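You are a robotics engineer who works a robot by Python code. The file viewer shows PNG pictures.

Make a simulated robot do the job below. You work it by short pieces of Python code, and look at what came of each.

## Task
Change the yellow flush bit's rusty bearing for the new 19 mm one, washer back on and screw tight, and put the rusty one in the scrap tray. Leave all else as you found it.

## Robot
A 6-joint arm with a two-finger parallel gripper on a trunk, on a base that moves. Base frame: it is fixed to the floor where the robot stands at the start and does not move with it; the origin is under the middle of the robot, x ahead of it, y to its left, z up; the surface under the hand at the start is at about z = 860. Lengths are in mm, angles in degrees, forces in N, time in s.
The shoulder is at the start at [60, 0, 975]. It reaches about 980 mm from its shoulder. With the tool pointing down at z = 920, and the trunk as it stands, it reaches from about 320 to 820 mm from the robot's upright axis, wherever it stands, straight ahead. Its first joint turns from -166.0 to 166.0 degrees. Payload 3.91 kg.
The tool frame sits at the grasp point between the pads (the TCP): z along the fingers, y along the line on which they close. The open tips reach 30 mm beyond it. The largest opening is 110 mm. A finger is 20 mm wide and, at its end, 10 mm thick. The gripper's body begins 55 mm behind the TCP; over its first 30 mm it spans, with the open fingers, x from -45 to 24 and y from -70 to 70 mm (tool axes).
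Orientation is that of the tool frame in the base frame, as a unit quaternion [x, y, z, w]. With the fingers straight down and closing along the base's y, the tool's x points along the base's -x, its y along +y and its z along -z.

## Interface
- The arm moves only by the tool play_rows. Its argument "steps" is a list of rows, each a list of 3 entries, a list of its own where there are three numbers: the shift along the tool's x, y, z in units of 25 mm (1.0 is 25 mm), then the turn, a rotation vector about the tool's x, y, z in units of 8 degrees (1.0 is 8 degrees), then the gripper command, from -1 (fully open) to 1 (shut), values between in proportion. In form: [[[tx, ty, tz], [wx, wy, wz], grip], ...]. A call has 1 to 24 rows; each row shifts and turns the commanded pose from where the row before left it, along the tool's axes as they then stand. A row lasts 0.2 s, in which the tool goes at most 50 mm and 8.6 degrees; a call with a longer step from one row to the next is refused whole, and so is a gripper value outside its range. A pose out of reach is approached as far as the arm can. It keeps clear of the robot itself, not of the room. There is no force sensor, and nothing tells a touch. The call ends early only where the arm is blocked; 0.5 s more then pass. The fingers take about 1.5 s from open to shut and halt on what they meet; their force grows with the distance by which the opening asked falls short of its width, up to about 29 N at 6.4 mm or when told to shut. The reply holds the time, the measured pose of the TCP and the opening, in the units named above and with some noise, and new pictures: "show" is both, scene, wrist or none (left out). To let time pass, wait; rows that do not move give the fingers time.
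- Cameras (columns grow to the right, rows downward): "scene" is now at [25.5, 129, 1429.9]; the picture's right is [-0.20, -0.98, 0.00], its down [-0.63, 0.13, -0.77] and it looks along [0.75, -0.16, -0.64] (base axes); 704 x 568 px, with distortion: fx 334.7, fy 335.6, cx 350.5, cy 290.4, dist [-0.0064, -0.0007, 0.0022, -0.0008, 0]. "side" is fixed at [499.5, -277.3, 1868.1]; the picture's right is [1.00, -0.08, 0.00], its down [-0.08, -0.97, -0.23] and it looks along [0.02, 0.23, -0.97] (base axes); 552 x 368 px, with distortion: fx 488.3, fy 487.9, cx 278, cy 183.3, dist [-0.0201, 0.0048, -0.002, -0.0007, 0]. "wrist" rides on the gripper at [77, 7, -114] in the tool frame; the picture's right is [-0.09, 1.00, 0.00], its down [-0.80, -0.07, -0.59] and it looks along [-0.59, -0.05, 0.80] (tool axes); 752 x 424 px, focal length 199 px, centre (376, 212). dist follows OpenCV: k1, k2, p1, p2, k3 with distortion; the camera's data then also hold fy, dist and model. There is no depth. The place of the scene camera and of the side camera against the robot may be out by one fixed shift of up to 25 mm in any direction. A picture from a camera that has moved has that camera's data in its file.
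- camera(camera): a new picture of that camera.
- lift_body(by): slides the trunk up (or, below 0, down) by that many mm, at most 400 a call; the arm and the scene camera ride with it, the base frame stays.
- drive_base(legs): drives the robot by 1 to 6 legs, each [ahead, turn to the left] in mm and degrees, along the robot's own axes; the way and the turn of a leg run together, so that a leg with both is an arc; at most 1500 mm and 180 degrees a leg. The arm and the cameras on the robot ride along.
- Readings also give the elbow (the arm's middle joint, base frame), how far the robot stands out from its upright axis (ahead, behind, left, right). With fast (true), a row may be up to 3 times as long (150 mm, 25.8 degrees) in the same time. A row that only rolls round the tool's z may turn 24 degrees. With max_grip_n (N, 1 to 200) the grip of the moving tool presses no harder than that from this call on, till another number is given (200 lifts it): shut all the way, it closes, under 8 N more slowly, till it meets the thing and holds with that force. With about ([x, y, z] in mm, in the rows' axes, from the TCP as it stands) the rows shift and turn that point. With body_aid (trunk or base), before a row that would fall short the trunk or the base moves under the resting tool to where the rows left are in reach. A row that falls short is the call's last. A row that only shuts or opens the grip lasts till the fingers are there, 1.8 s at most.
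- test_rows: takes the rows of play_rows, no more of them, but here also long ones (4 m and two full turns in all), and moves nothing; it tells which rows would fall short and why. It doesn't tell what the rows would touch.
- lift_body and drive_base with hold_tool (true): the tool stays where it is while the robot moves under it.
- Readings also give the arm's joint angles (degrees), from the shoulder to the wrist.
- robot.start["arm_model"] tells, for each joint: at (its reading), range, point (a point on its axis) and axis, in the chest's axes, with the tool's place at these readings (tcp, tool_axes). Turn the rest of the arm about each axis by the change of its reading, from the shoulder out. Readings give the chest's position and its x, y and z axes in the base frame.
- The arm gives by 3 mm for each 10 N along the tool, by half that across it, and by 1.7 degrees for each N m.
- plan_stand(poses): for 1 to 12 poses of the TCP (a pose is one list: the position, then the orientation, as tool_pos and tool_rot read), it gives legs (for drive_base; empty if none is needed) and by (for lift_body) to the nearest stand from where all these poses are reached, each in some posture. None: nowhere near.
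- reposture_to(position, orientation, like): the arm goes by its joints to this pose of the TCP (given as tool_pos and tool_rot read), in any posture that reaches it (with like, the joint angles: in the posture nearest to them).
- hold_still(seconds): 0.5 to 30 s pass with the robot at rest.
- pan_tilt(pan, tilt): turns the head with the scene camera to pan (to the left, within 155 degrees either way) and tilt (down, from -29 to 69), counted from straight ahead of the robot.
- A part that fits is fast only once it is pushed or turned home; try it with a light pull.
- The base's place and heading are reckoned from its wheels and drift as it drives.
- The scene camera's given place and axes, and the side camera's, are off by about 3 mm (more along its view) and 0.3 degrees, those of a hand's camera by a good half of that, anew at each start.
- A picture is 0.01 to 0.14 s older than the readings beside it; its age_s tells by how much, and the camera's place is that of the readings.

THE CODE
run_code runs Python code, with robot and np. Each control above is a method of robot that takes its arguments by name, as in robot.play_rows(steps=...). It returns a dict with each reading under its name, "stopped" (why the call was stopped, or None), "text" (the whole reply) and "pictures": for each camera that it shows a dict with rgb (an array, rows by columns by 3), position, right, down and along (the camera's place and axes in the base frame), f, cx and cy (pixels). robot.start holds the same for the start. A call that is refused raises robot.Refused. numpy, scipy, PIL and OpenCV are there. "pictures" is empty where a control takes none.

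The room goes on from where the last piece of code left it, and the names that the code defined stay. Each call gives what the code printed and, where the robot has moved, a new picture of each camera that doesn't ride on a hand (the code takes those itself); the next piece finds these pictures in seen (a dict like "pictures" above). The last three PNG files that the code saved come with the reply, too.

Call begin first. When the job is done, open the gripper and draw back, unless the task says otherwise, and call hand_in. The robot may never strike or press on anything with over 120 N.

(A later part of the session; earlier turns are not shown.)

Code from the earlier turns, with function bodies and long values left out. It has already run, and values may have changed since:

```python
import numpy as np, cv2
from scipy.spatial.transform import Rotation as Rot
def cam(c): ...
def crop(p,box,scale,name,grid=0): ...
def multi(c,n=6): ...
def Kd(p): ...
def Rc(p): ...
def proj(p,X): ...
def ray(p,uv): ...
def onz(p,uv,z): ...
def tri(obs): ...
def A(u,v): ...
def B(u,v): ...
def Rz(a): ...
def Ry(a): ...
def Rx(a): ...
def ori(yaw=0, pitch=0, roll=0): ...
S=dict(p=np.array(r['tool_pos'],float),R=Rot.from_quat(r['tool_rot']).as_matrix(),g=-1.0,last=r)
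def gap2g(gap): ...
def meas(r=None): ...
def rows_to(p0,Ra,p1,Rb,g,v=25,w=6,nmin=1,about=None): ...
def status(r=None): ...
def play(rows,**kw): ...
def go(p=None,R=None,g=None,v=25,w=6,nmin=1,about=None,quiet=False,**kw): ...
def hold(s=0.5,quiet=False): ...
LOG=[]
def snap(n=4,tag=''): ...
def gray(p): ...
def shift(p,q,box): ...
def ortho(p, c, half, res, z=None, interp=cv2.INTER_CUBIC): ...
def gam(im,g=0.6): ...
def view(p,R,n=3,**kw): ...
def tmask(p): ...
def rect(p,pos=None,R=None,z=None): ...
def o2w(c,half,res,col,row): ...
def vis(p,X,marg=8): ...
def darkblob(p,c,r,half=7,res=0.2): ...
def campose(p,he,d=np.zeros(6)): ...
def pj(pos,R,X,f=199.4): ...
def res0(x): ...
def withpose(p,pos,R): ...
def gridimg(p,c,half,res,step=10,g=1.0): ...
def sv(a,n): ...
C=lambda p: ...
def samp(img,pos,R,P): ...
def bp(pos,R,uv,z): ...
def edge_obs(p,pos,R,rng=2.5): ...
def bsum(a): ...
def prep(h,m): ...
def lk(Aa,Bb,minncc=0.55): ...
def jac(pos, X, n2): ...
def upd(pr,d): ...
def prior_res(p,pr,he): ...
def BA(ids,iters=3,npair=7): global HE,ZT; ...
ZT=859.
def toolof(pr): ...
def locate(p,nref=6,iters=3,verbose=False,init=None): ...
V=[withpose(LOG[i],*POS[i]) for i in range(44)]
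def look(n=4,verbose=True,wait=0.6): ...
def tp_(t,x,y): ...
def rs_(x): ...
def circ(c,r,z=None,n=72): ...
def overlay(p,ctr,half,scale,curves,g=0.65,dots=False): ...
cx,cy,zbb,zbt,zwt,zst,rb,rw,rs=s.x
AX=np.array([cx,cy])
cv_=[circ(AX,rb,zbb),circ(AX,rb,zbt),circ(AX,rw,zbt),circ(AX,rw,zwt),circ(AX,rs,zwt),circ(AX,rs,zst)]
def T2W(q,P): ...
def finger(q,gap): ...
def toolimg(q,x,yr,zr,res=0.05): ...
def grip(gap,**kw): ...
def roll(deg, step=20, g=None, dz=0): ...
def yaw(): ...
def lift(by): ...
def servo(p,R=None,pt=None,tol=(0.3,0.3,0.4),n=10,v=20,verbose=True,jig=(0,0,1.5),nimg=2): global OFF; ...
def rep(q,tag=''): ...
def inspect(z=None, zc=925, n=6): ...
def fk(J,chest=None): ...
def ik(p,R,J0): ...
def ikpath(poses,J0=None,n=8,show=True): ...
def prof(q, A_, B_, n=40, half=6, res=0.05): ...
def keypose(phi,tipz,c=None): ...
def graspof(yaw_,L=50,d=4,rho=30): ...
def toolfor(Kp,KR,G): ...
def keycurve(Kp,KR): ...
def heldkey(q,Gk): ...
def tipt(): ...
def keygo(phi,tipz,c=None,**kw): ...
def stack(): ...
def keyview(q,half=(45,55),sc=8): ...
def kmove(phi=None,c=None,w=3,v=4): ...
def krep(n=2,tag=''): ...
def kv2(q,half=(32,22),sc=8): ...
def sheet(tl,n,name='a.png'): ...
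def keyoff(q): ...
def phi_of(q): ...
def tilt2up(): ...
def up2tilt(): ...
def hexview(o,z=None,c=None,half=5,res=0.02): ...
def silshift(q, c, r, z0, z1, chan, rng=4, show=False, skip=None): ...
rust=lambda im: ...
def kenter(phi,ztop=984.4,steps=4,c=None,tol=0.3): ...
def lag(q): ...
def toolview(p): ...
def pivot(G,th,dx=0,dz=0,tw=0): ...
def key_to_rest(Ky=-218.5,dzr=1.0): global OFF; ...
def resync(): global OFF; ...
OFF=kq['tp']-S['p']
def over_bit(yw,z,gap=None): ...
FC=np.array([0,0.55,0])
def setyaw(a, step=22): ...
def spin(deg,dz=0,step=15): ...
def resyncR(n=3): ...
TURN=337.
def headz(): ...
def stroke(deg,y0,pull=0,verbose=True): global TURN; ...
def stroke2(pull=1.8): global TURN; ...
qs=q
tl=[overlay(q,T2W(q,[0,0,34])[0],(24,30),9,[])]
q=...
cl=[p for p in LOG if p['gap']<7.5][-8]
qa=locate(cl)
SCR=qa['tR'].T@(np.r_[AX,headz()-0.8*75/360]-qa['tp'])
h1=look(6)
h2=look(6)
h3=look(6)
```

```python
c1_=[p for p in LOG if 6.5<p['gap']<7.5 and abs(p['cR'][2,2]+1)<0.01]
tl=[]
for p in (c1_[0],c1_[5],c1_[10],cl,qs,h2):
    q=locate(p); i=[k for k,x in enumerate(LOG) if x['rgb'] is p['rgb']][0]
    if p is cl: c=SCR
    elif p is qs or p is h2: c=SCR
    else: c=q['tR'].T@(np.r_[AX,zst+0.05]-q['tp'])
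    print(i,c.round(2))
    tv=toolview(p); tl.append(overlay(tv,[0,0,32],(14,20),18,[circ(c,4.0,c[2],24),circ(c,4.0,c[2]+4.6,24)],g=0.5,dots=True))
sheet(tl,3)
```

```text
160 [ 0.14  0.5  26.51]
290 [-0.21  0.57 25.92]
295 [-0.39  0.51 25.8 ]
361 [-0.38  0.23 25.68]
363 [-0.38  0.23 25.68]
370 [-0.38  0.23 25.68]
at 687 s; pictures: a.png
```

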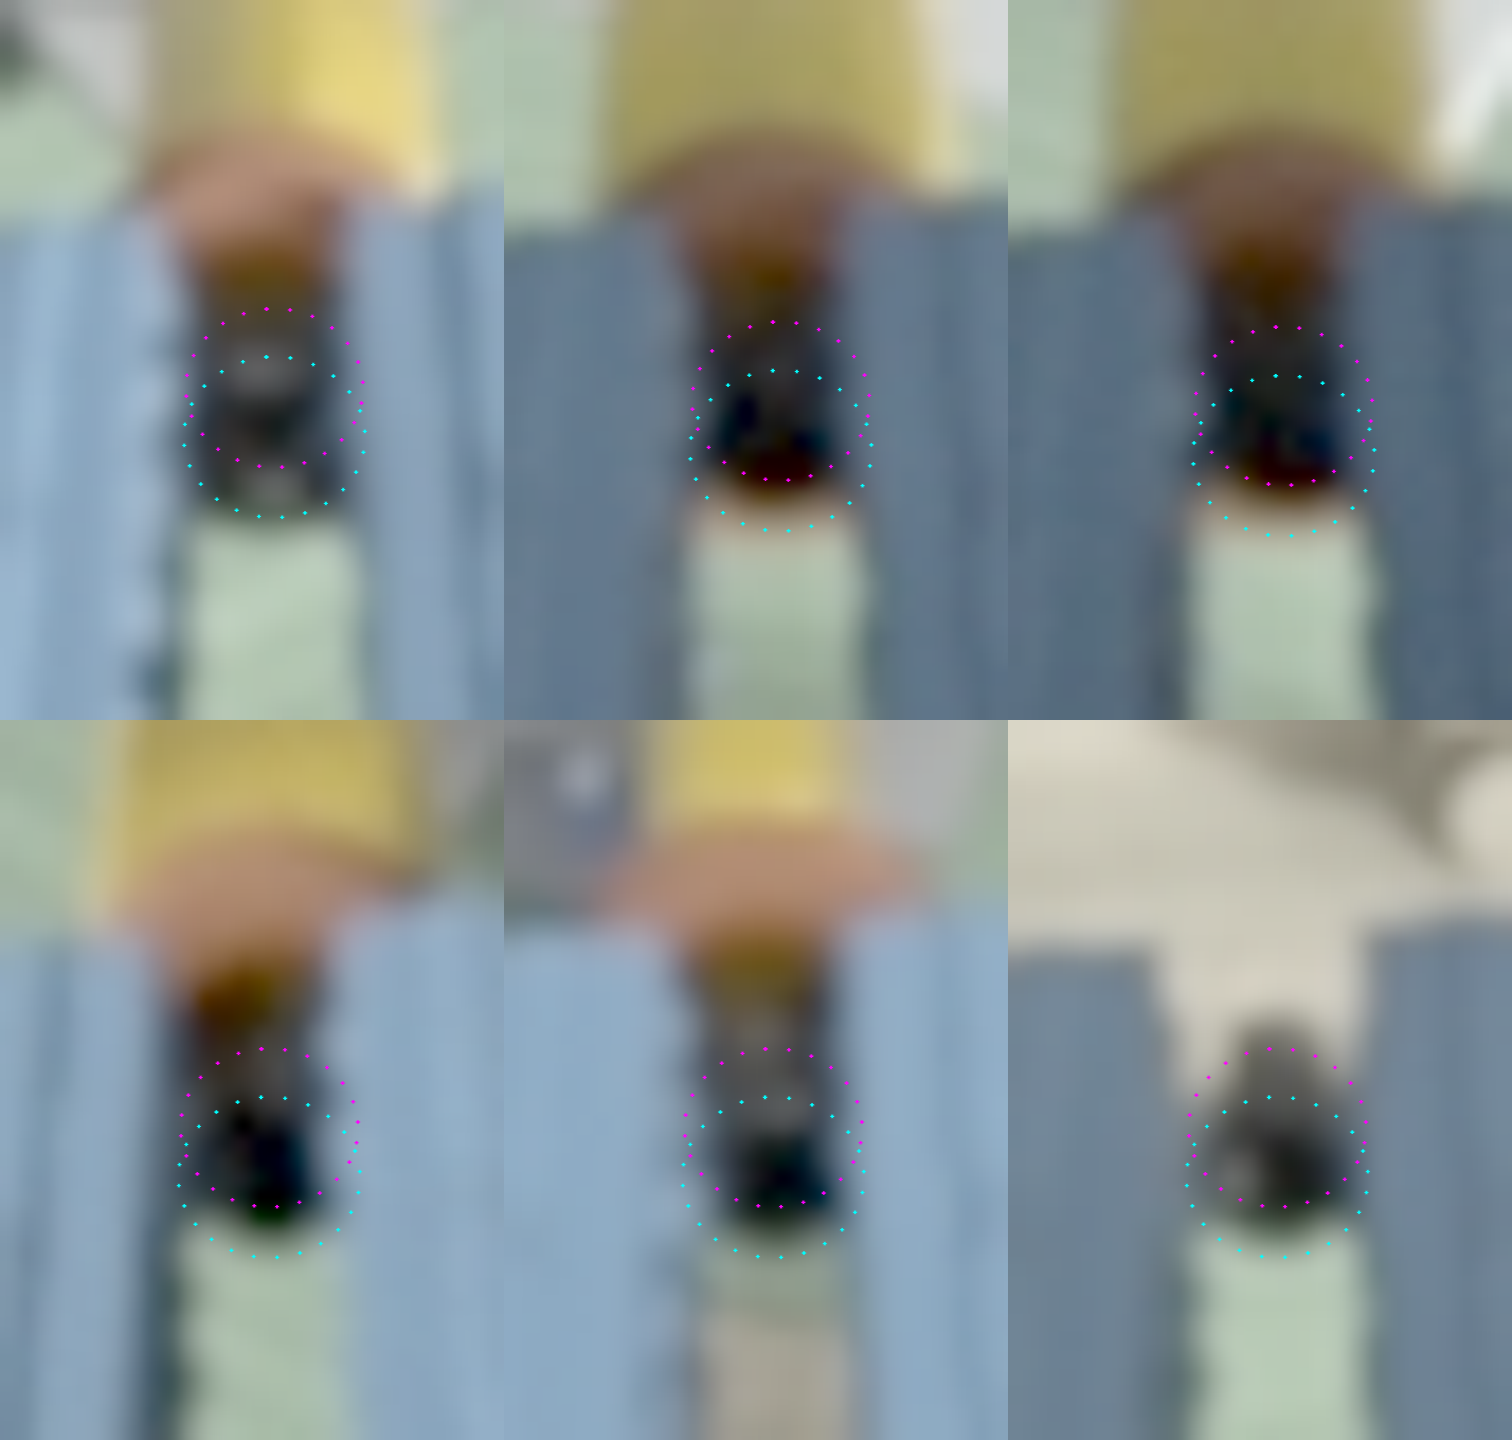

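```python
HOLE=np.array([500.3,141.5,882.1])
def descend(pt,zgoal,step=1.6,maxlag=1.5,ctr=None,nimg=1,corr=0.0,verbose=True):
    # lower until tool point pt reaches zgoal or lags
    out=[]
    for i in range(30):
        cz=(S['p']+S['R']@pt+OFF)[2]
        if cz<=zgoal+0.01: break
        d=np.array([0,0,-min(step,max(cz-zgoal,1.2))])
        if corr and out and ctr is not None: d[:2]=-corr*(t[:2]-ctr[:2])
        go(S['p']+d,quiet=True,v=3); q=look(nimg,False,0.5); t=T2W(q,pt)[0]; lg=t-(S['p']+S['R']@pt+OFF); out.append(q)
        if verbose: print('  pt',(t-(0 if ctr is None else np.r_[ctr[:2],0])).round(2),'lag',lg.round(2),'gap',q['gap'],'rot',np.degrees(Rot.from_matrix(q['tR']@q['cR'].T).as_rotvec()).round(2))
        if lg[2]>maxlag: break
    return out
STIP=np.array([-0.3,0.5,38.3])
go([520,100,945],quiet=True); go(HOLE+[0,0,12]-S['R']@STIP,ori(0),quiet=True)
q=servo(HOLE+[0,0,1.3],pt=STIP,tol=(0.25,0.25,0.6),v=4,n=12)
out=descend(STIP,HOLE[2]-7.5,ctr=HOLE)
sheet([overlay(o,T2W(o,[0,0,34])[0],(20,24),10,[circ(HOLE,2.7)],dots=True) for o in [q]+out],4)
```

```text
servo 3 err [ 0.07 -0.03 -0.57] off [ 0.22  0.16 -0.93] rot [-0.15 -0.11 -0.17] sd [0.07 0.11 0.07] gap 6.7
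  pt [  0.14  -0.01 881.65] lag [ 0.24  0.09 -0.21] gap 6.7 rot [-0.12 -0.06 -0.16]
  pt [  0.03  -0.96 880.36] lag [ 0.13 -0.86  0.1 ] gap 6.7 rot [-0.14 -0.11 -0.17]
  pt [  0.12  -0.83 879.04] lag [ 0.22 -0.73  0.38] gap 6.7 rot [-0.13 -0.15 -0.17]
  pt [  0.34  -0.47 877.21] lag [ 0.45 -0.37  0.15] gap 6.7 rot [-0.11 -0.09 -0.16]
  pt [  0.35  -0.38 875.38] lag [ 0.46 -0.28 -0.07] gap 6.7 rot [-0.14 -0.09 -0.17]
  pt [  0.36  -0.35 875.35] lag [ 0.47 -0.25  1.09] gap 6.7 rot [-0.12 -0.15 -0.17]
at 701 s; pictures: scene, side, a.png
```

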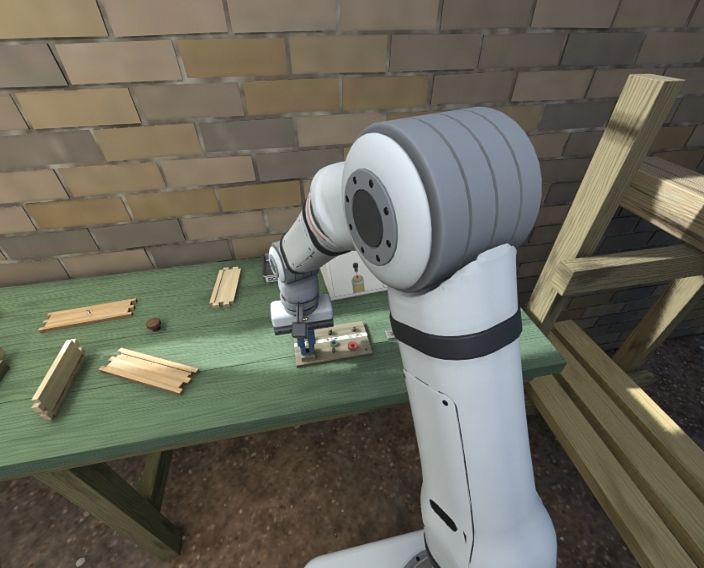

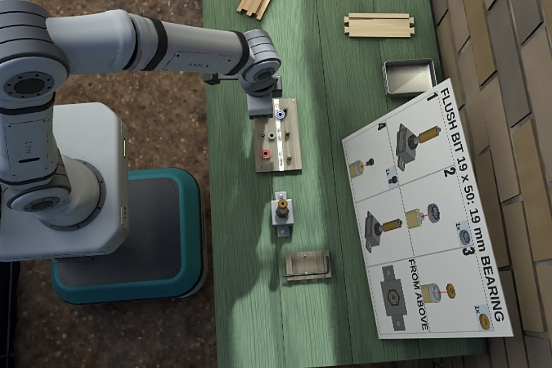

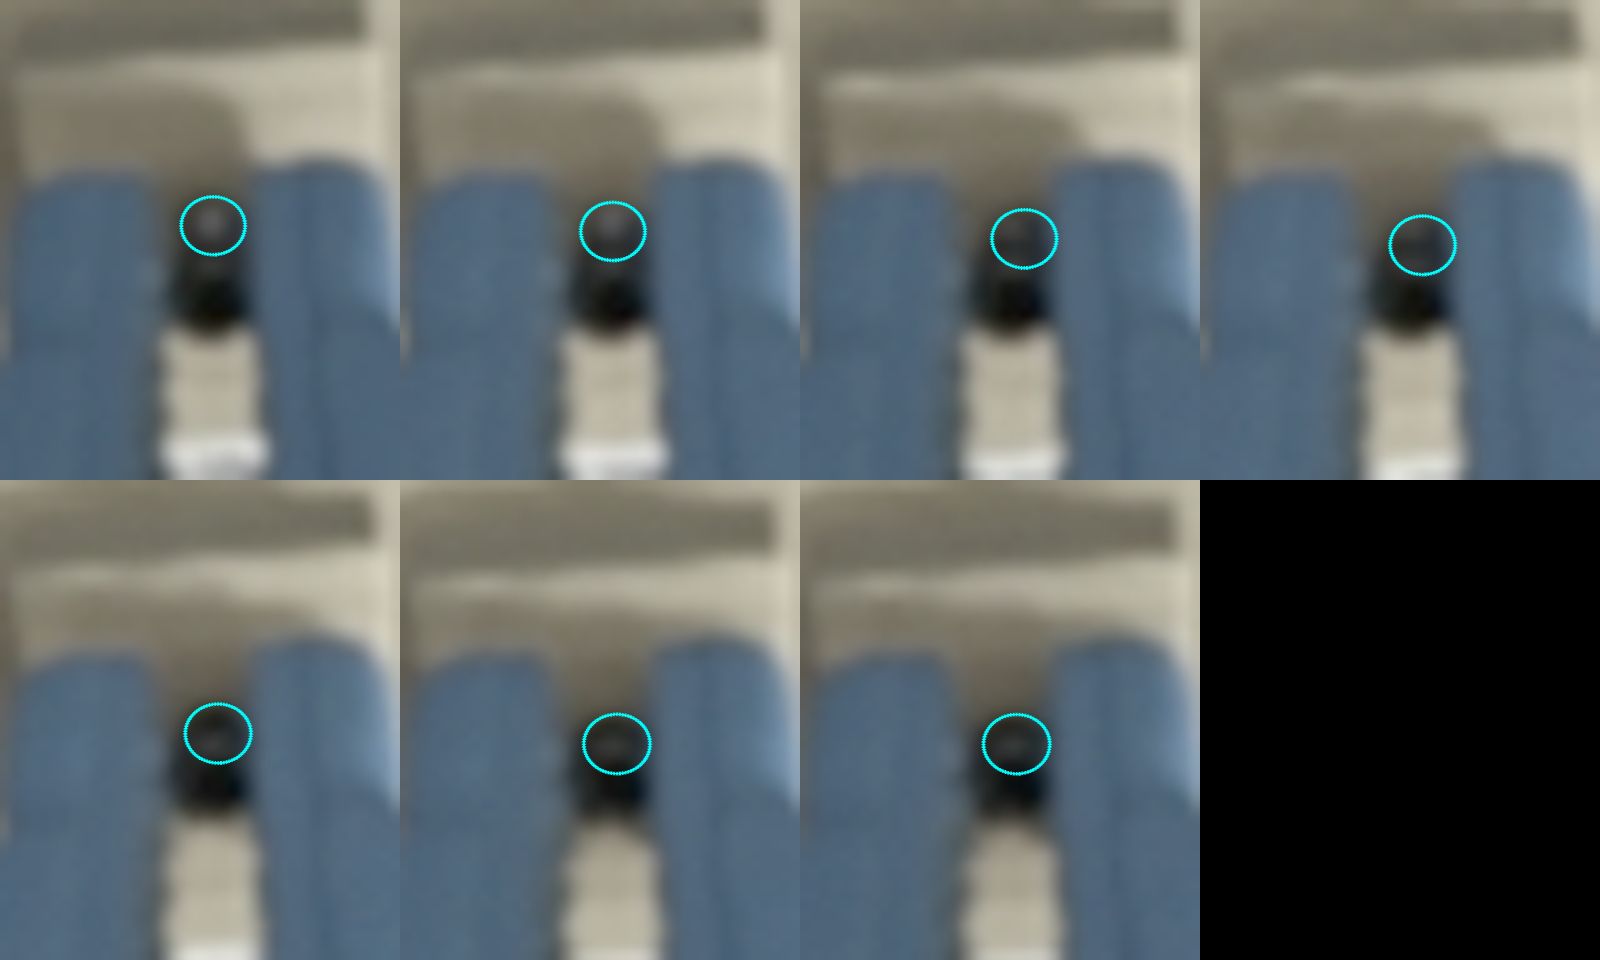

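```python
grip(14); go(S['p']+[0,0,14],quiet=True,v=4); resync()
go([565,135,928],quiet=True); h4=look(6)
go([560,75,922],quiet=True); h5=look(6)
go([545,20,920],quiet=True); h6=look(6)
go([500,20,922],quiet=True); h7=look(6)
PEG=np.array([499.5,86.3])
tl=[overlay(q,[500.3,141.5,885],(18,18),11,[]) for q in (h4,h5,h6,h7)]+[overlay(q,[*PEG,876],(18,18),11,[]) for q in (h4,h5,h6,h7)]
sheet(tl,4)
```

```text
tool [565.88 135.25 929.6 ] -cmd [0.88 0.25 1.6 ] -meas [-0.4  0.4 -1.4] rot-cmd [-0.11 -0.15 -0.15] sd [0.08 0.09 0.07] n 1035 30 gap 13.9
tool [560.57  75.44 921.19] -cmd [ 0.57  0.44 -0.81] -meas [-0.6  1.  -0.7] rot-cmd [-0.11 -0.14 -0.16] sd [0.08 0.09 0.06] n 1042 27 gap 13.9
tool [543.9   19.59 919.27] -cmd [-1.1  -0.41 -0.73] -meas [-0.7 -0.8 -1.3] rot-cmd [-0.12 -0.2  -0.16] sd [0.08 0.09 0.07] n 997 30 gap 13.9
tool [500.28  19.83 920.5 ] -cmd [ 0.28 -0.17 -1.5 ] -meas [-0.9 -0.3 -0.9] rot-cmd [-0.13 -0.18 -0.17] sd [0.08 0.1  0.07] n 1215 23 gap 13.9
at 709 s; pictures: scene, side, a.png
```

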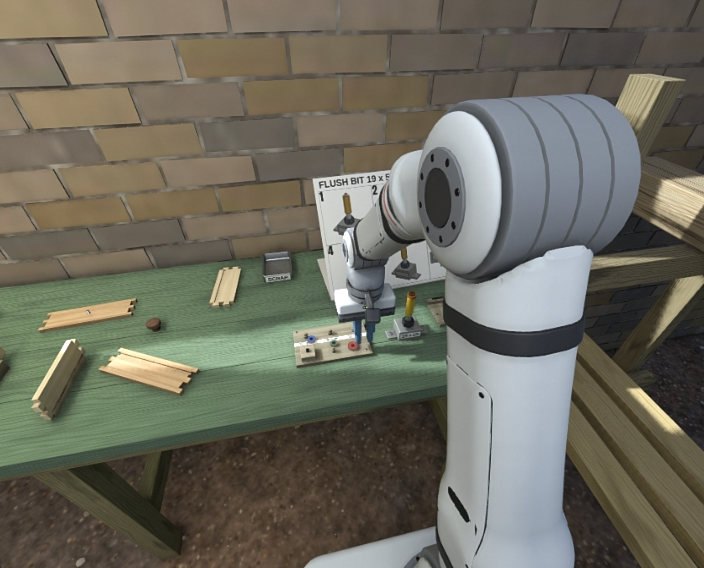

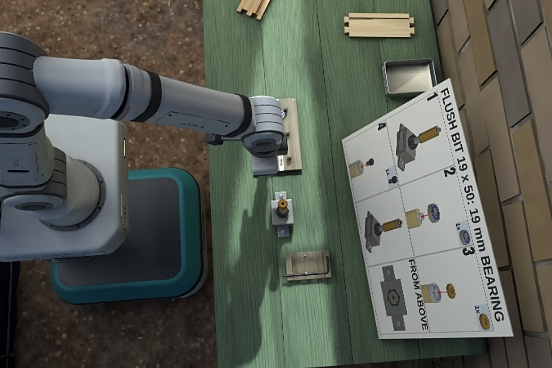

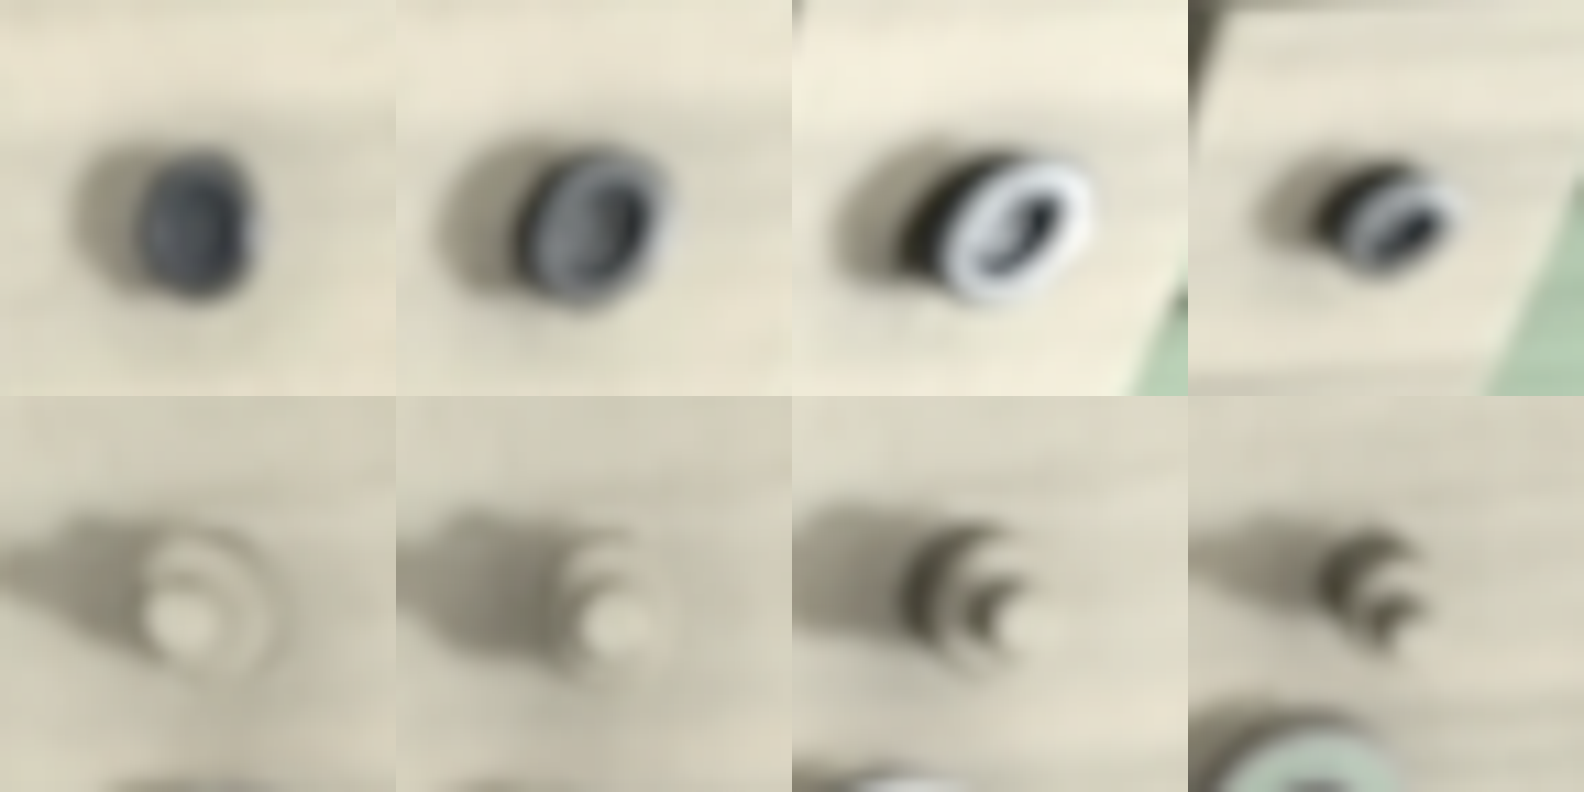

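```python
def bitviews(zc=922,n=6,sides=True):
    go([S['p'][0],S['p'][1],max(S['p'][2],1035)],quiet=True); out=[]
    if sides:
        go([592,-45,1035],ori(0),quiet=True); go([592,-45,zc+3],quiet=True); out.append(look(n,False))
    else: go([597,-92,1035],ori(0),quiet=True)
    go([597,-92,zc],quiet=True,v=15); out.append(look(n,False))
    if sides: go([592,-135,zc+3],quiet=True,v=15); out.append(look(n,False))
    return out
wv=bitviews()
sheet([overlay(o,[cx,cy,978],(62,55),4.5,cv_[:4],dots=True) for o in wv],3)
sv(gridimg(wv[1],[cx,cy,zwt],11,0.03,2,0.6),'b.png')
```

```text
at 717 s; pictures: scene, side, a.png, b.png
```

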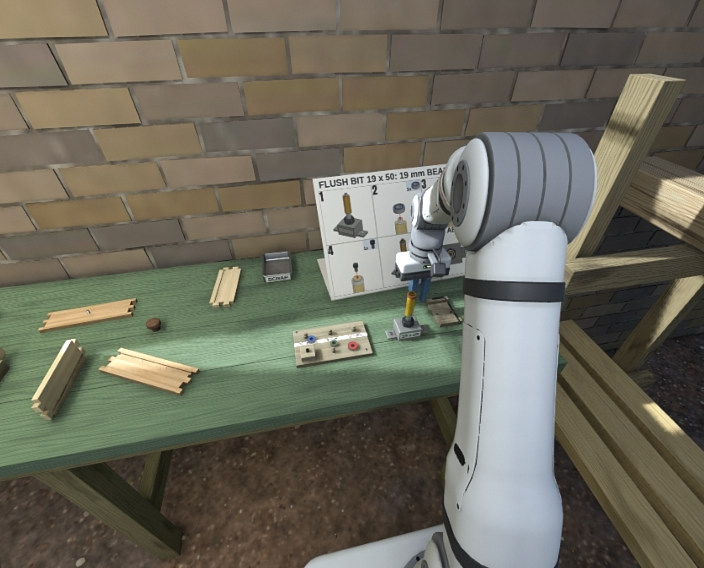

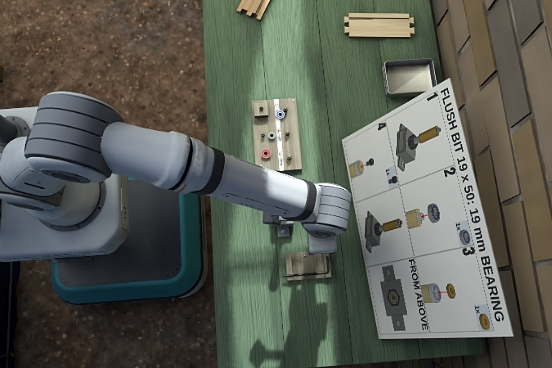

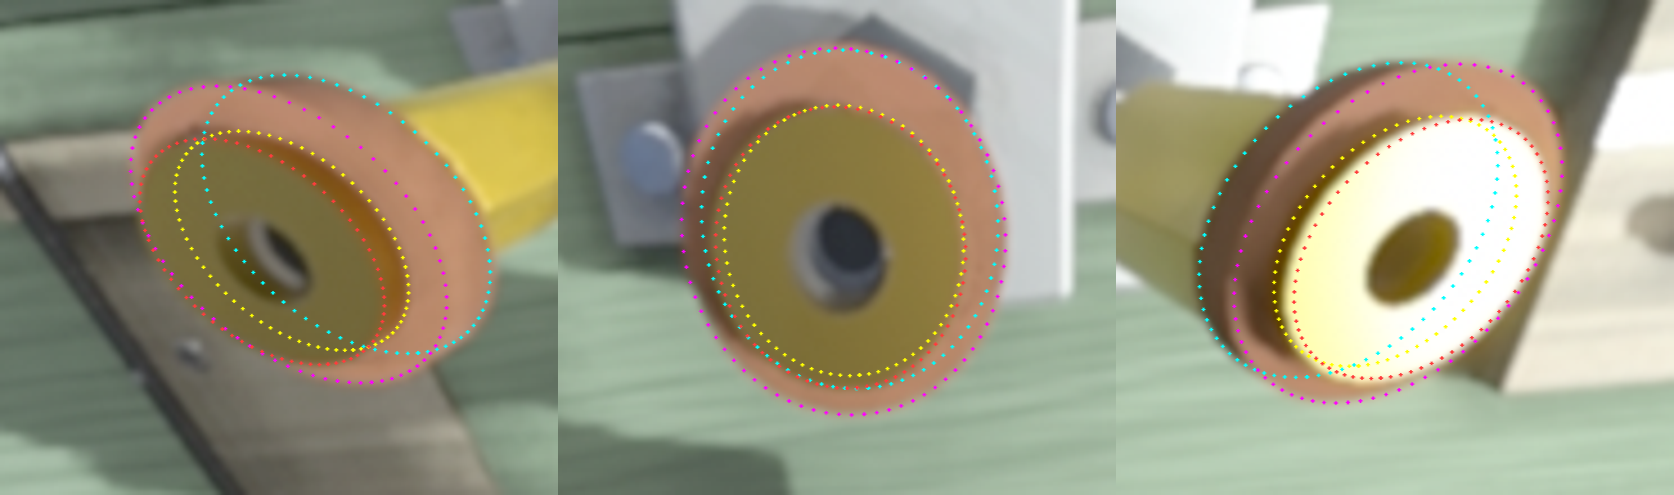

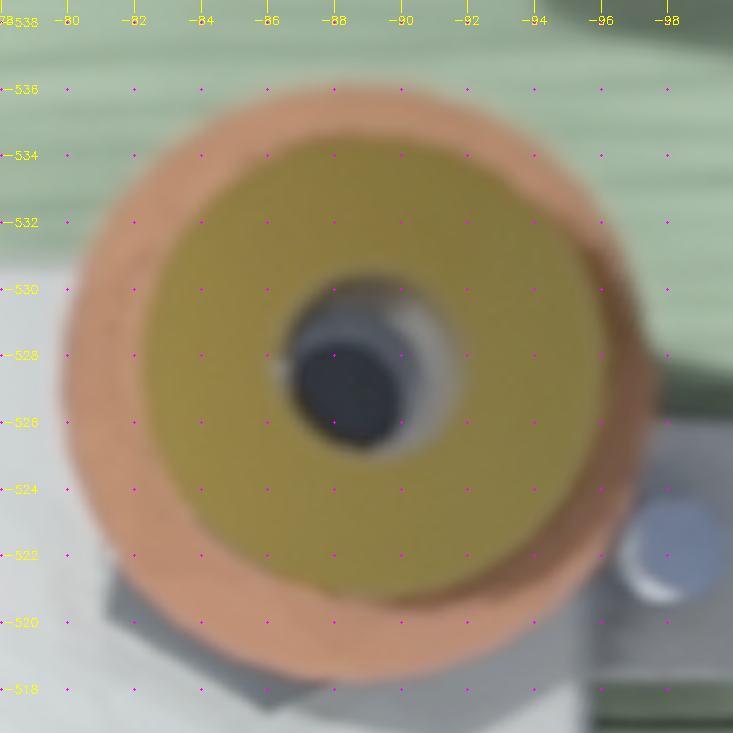

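```python
WC=np.array([527.75,-89.2])
go([592,-135,1035],quiet=True); grip(18); go(np.r_[WC,1035]-ori(0)@FC,ori(0),quiet=True); go(np.r_[WC,1014]-ori(0)@FC,quiet=True); S['yaw']=0.
q=servo(np.r_[WC,1011.5],pt=FC,tol=(0.5,0.5,0.6),v=4)
q=servo(np.r_[WC,1007.25],pt=FC,tol=(0.4,0.35,0.25),v=2,n=12); rep(q)
tl=[overlay(q,T2W(q,[0,0,32])[0],(26,26),10,[circ(WC,7,zwt,24)],dots=True)]
print(grip(0,max_grip_n=15)); qa=look(3,False); rep(qa); tl.append(overlay(qa,T2W(qa,[0,0,32])[0],(26,26),10,[]))
WT=qa['tR'].T@(np.r_[WC,zbt]-qa['tp']); print('washer bottom in tool',WT)
go(S['p']+[0,0,8],quiet=True,v=2); q=look(3,False); rep(q); tl.append(overlay(q,T2W(q,[0,0,32])[0],(26,26),10,[]))
sheet(tl,3)
```

```text
servo 2 err [ 0.01  0.01 -0.22] off [-0.69  0.13  0.03] rot [-0.12 -0.12 -0.17] sd [0.12 0.11 0.08] gap 17.6
servo 0 err [ 0.25 -0.07  0.24] off [-0.56  0.09  0.15] rot [-0.14 -0.16 -0.17] sd [0.11 0.11 0.07] gap 17.6
 tool [ 528.    -89.82 1007.49] -cmd [-0.44  0.05  0.27] rot-cmd [-0.14 -0.16 -0.17] gap 17.6 t 725.6
13.0
 tool [ 527.96  -89.68 1007.38] -cmd [-0.48  0.19  0.16] rot-cmd [-0.14 -0.14 -0.18] gap 13.0 t 727.3
washer bottom in tool [ 0.28227716  0.55770809 30.39291477]
 tool [ 527.39  -89.66 1015.08] -cmd [-1.05  0.21 -0.14] rot-cmd [-0.15 -0.15 -0.18] gap 13.0 t 729.0
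at 729 s; pictures: scene, side, a.png
```

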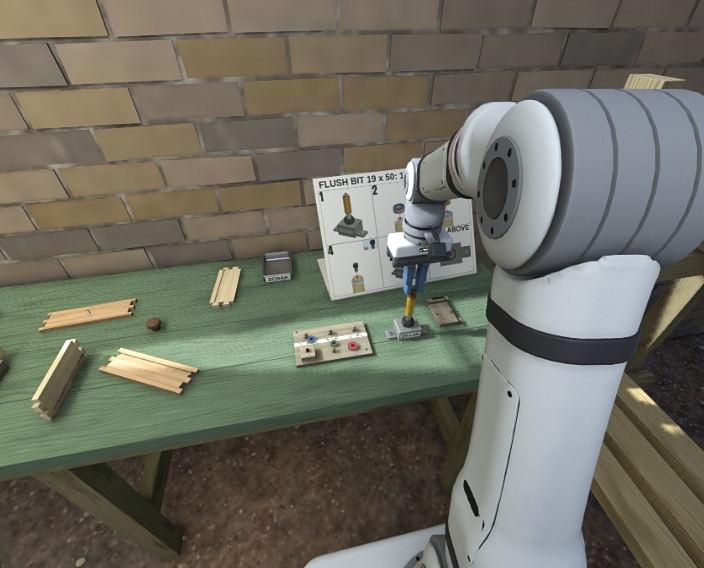

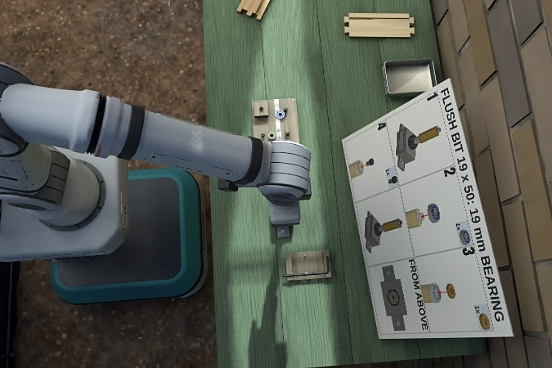

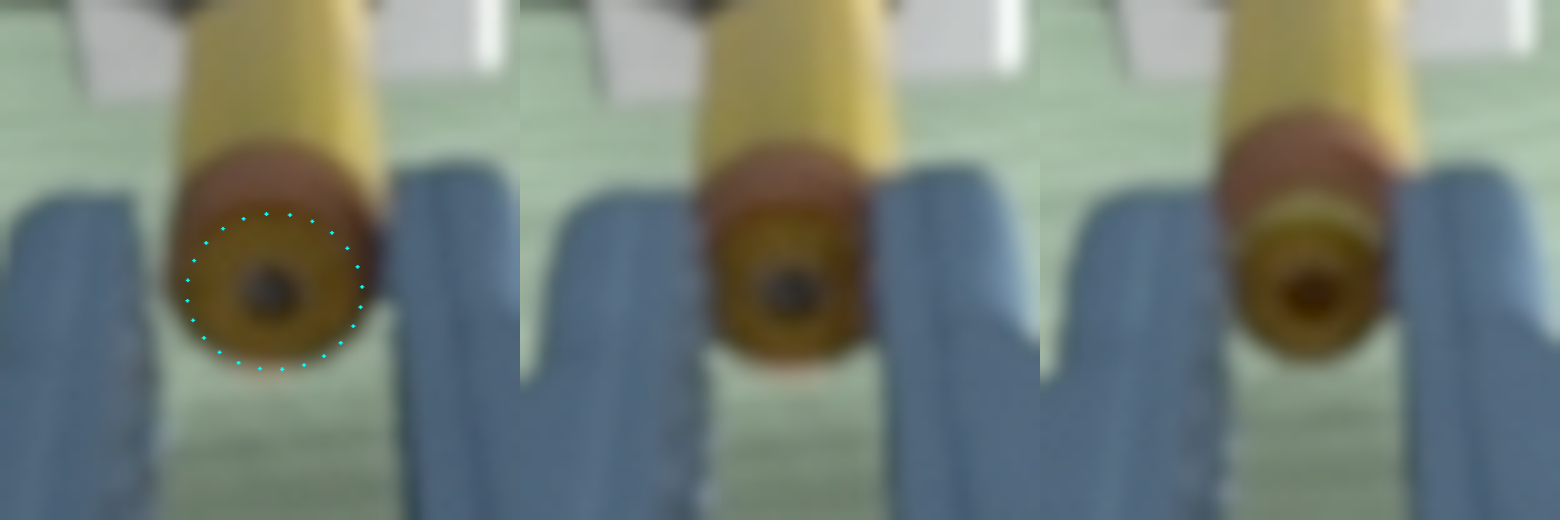

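```python
resync()
WP=np.array([600.,-25,ZT])
go(S['p']+[0,0,15],quiet=True,v=8); go([600,-25,1030],quiet=True,v=15); go(WP+[0,0,10]-S['R']@WT,quiet=True,v=15)
q=look(2,False); OFF=q['tp']-S['p']; rep(q)
go(WP+[0,0,3]-S['R']@WT-OFF,quiet=True,v=3); q=look(1,False); OFF=(OFF+q['tp']-S['p'])/2
out=descend(WT,ZT-0.6,ctr=WP,maxlag=0.8)
grip(19); q=look(3,False); go(S['p']+[0,0,12],quiet=True,v=4); resync()
go([660,-30,925],quiet=True) if False else None
go([630,-30,925],quiet=True); wq=look(5)
sv(gridimg(wq,[600,-25,ZT+2.7],14,0.05,5,0.7),'a.png')
```

```text
tool [600.65 -24.78 898.83] -cmd [ 0.36  0.77 -0.24] rot-cmd [-0.13 -0.15 -0.17] gap 13.0 t 734.4
  pt [  0.1   -0.91 860.1 ] lag [ 0.19 -0.72  0.12] gap 13.0 rot [-0.13 -0.12 -0.16]
  pt [  0.21  -0.9  858.81] lag [ 0.3  -0.71  0.44] gap 13.0 rot [-0.13 -0.13 -0.17]
  pt [  0.28  -1.01 858.75] lag [ 0.36 -0.81  1.58] gap 13.0 rot [-0.14 -0.15 -0.17]
tool [629.53 -29.52 924.8 ] -cmd [-0.47  0.48 -0.2 ] -meas [ 0.3 -0.3 -1.8] rot-cmd [-0.13 -0.1  -0.17] sd [0.08 0.12 0.07] n 910 18 gap 19.2
at 743 s; pictures: scene, side, a.png
```

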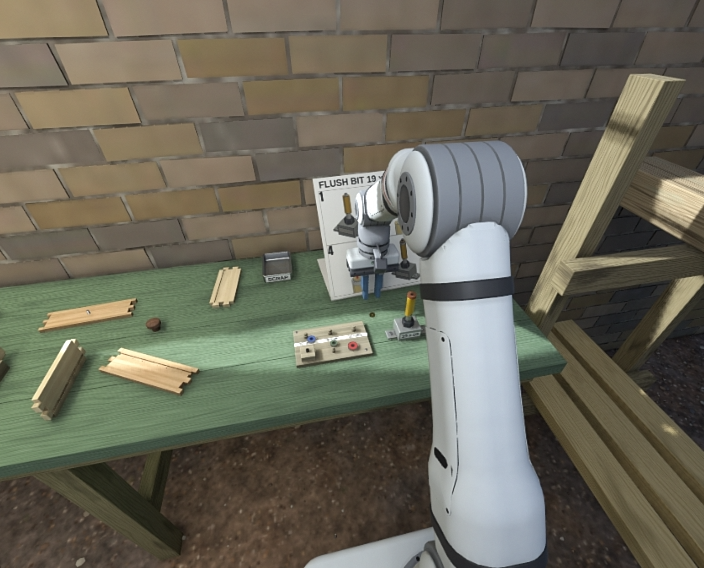

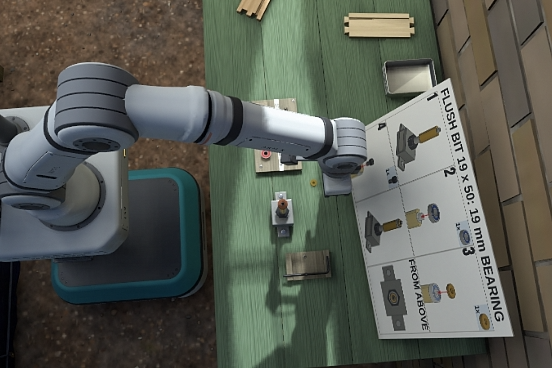

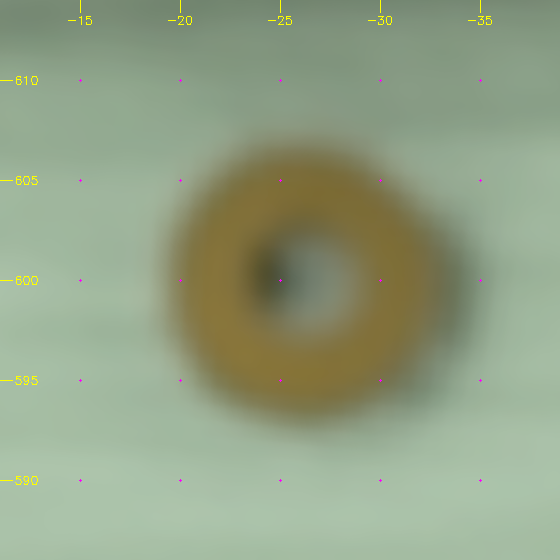

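```python
go([600,-30,1035],quiet=True)
rv=bitviews(sides=False); sv(gridimg(rv[0],[cx,cy,zbt],11,0.03,2,0.6),'b.png')
q=over_bit(0,1002.3,25); rep(q); S['yaw']=0.
tl=[overlay(q,T2W(q,[0,0,30])[0],(30,26),9,[])]
print(grip(0,max_grip_n=200)); qa=look(3,False); rep(qa); tl.append(overlay(qa,T2W(qa,[0,0,30])[0],(30,26),9,[]))
BT=qa['tR'].T@(np.r_[AX,zbb]-qa['tp']); print('bearing bottom in tool',BT)
OFF=qa['tp']-S['p']; resync()
for dz in (2,2,2,3,5):
    go(S['p']+[0,0,dz],quiet=True,v=2); q=look(2,False); rep(q); 
    if (q['tp']-S['p'])[2]<-2.5: break
tl.append(overlay(q,T2W(q,[0,0,30])[0],(30,26),9,[]))
sheet(tl,3)
```

```text
servo 4 err [-0.32  0.26 -0.32] off [-0.47 -0.74  0.52] rot [-0.13 -0.14 -0.17] sd [0.11 0.11 0.08] gap 25.0
 tool [ 527.36  -89.26 1001.98] -cmd [-0.83 -0.52  0.39] rot-cmd [-0.13 -0.14 -0.17] gap 25.0 t 757.9
17.9
 tool [ 527.52  -89.24 1002.89] -cmd [-0.66 -0.51  1.31] rot-cmd [-0.16 -0.16 -0.17] gap 17.9 t 759.3
bearing bottom in tool [-0.06523109  0.36156691 31.8290374 ]
 tool [ 527.69  -89.26 1003.68] -cmd [ 0.16 -0.01 -1.21] rot-cmd [-0.15 -0.13 -0.18] gap 17.9 t 760.4
 tool [ 527.68  -89.3  1005.54] -cmd [ 0.15 -0.06 -1.35] rot-cmd [-0.17 -0.15 -0.18] gap 17.9 t 761.5
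 tool [ 527.66  -89.24 1007.31] -cmd [ 0.14 -0.   -1.58] rot-cmd [-0.17 -0.18 -0.18] gap 17.9 t 762.6
 tool [ 527.97  -89.87 1010.86] -cmd [ 0.45 -0.63 -1.04] rot-cmd [-0.14 -0.08 -0.17] gap 17.9 t 764.0
 tool [ 527.24  -89.62 1015.27] -cmd [-0.29 -0.38 -1.62] rot-cmd [-0.15 -0.11 -0.18] gap 17.9 t 765.5
at 766 s; pictures: scene, side, b.png, a.png
```

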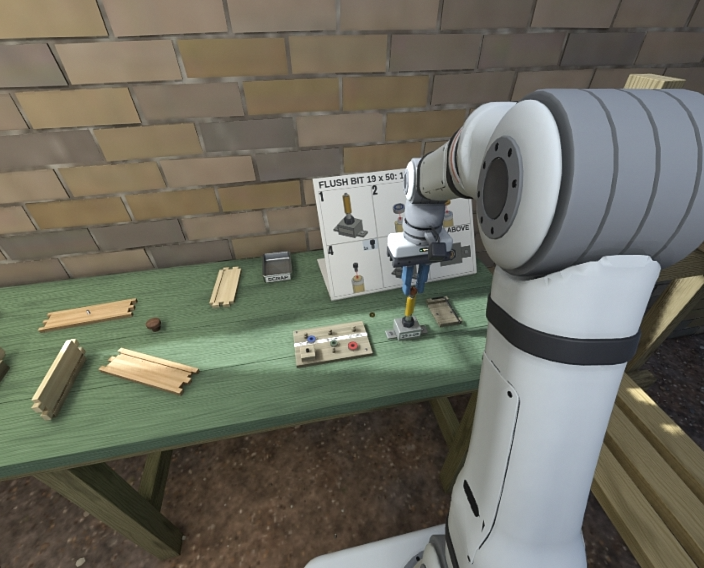

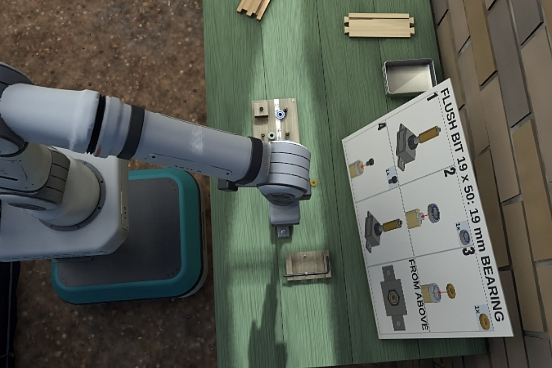

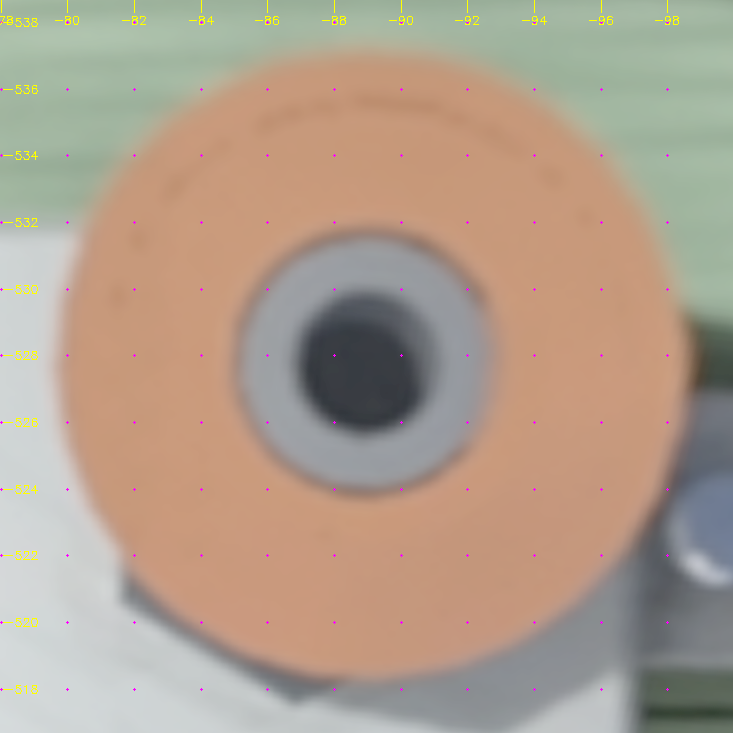

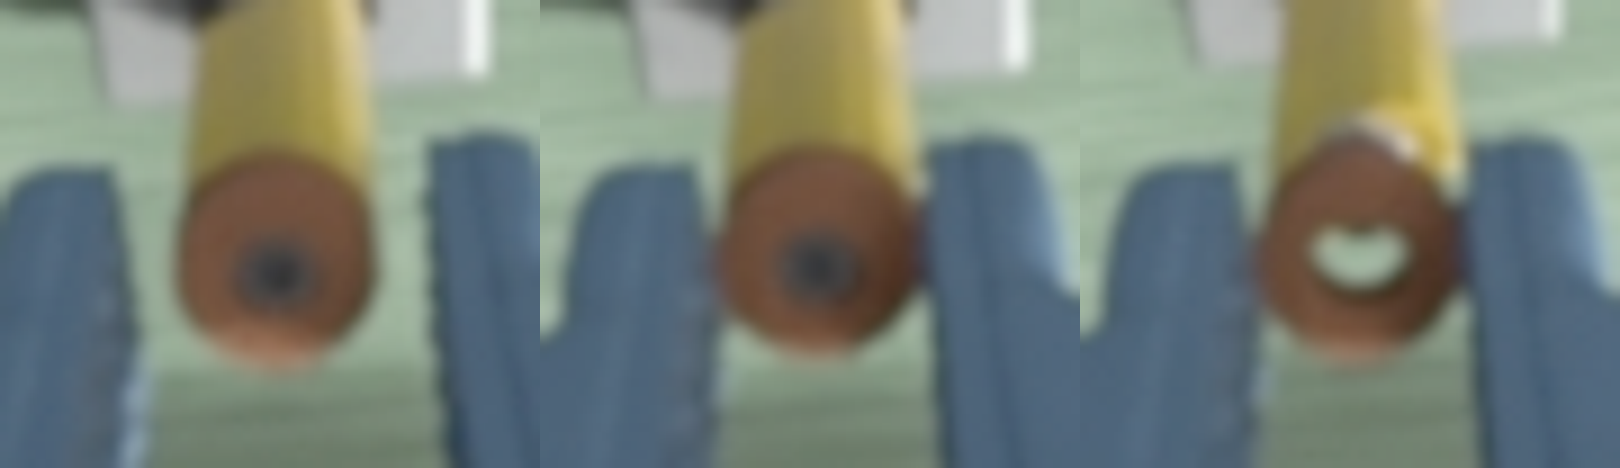

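```python
OFF=q['tp']-S['p']; resync()
go(S['p']+[0,0,20],quiet=True,v=10); go([560,120,1035],quiet=True); go([660,230,1010],quiet=True); s1=look(4)
go([730,210,980],ori(0,-10),quiet=True); s2=look(4)
crop(s1,(226,110,526,260),5,'a.png'); crop(s2,(226,90,526,260),5,'b.png')
```

```text
tool [ 659.29  231.27 1010.69] -cmd [-0.71  1.27  0.69] -meas [-1.2  0.7 -1.5] rot-cmd [-0.15 -0.19 -0.17] sd [0.13 0.16 0.11] n 815 17 gap 17.9
tool [729.33 210.54 980.78] -cmd [-0.67  0.54  0.78] -meas [-1.9  0.8 -0.3] rot-cmd [ 0.21 -0.08 -0.2 ] sd [0.12 0.24 0.15] n 489 0 gap 17.9
at 773 s; pictures: scene, side, a.png, b.png
```

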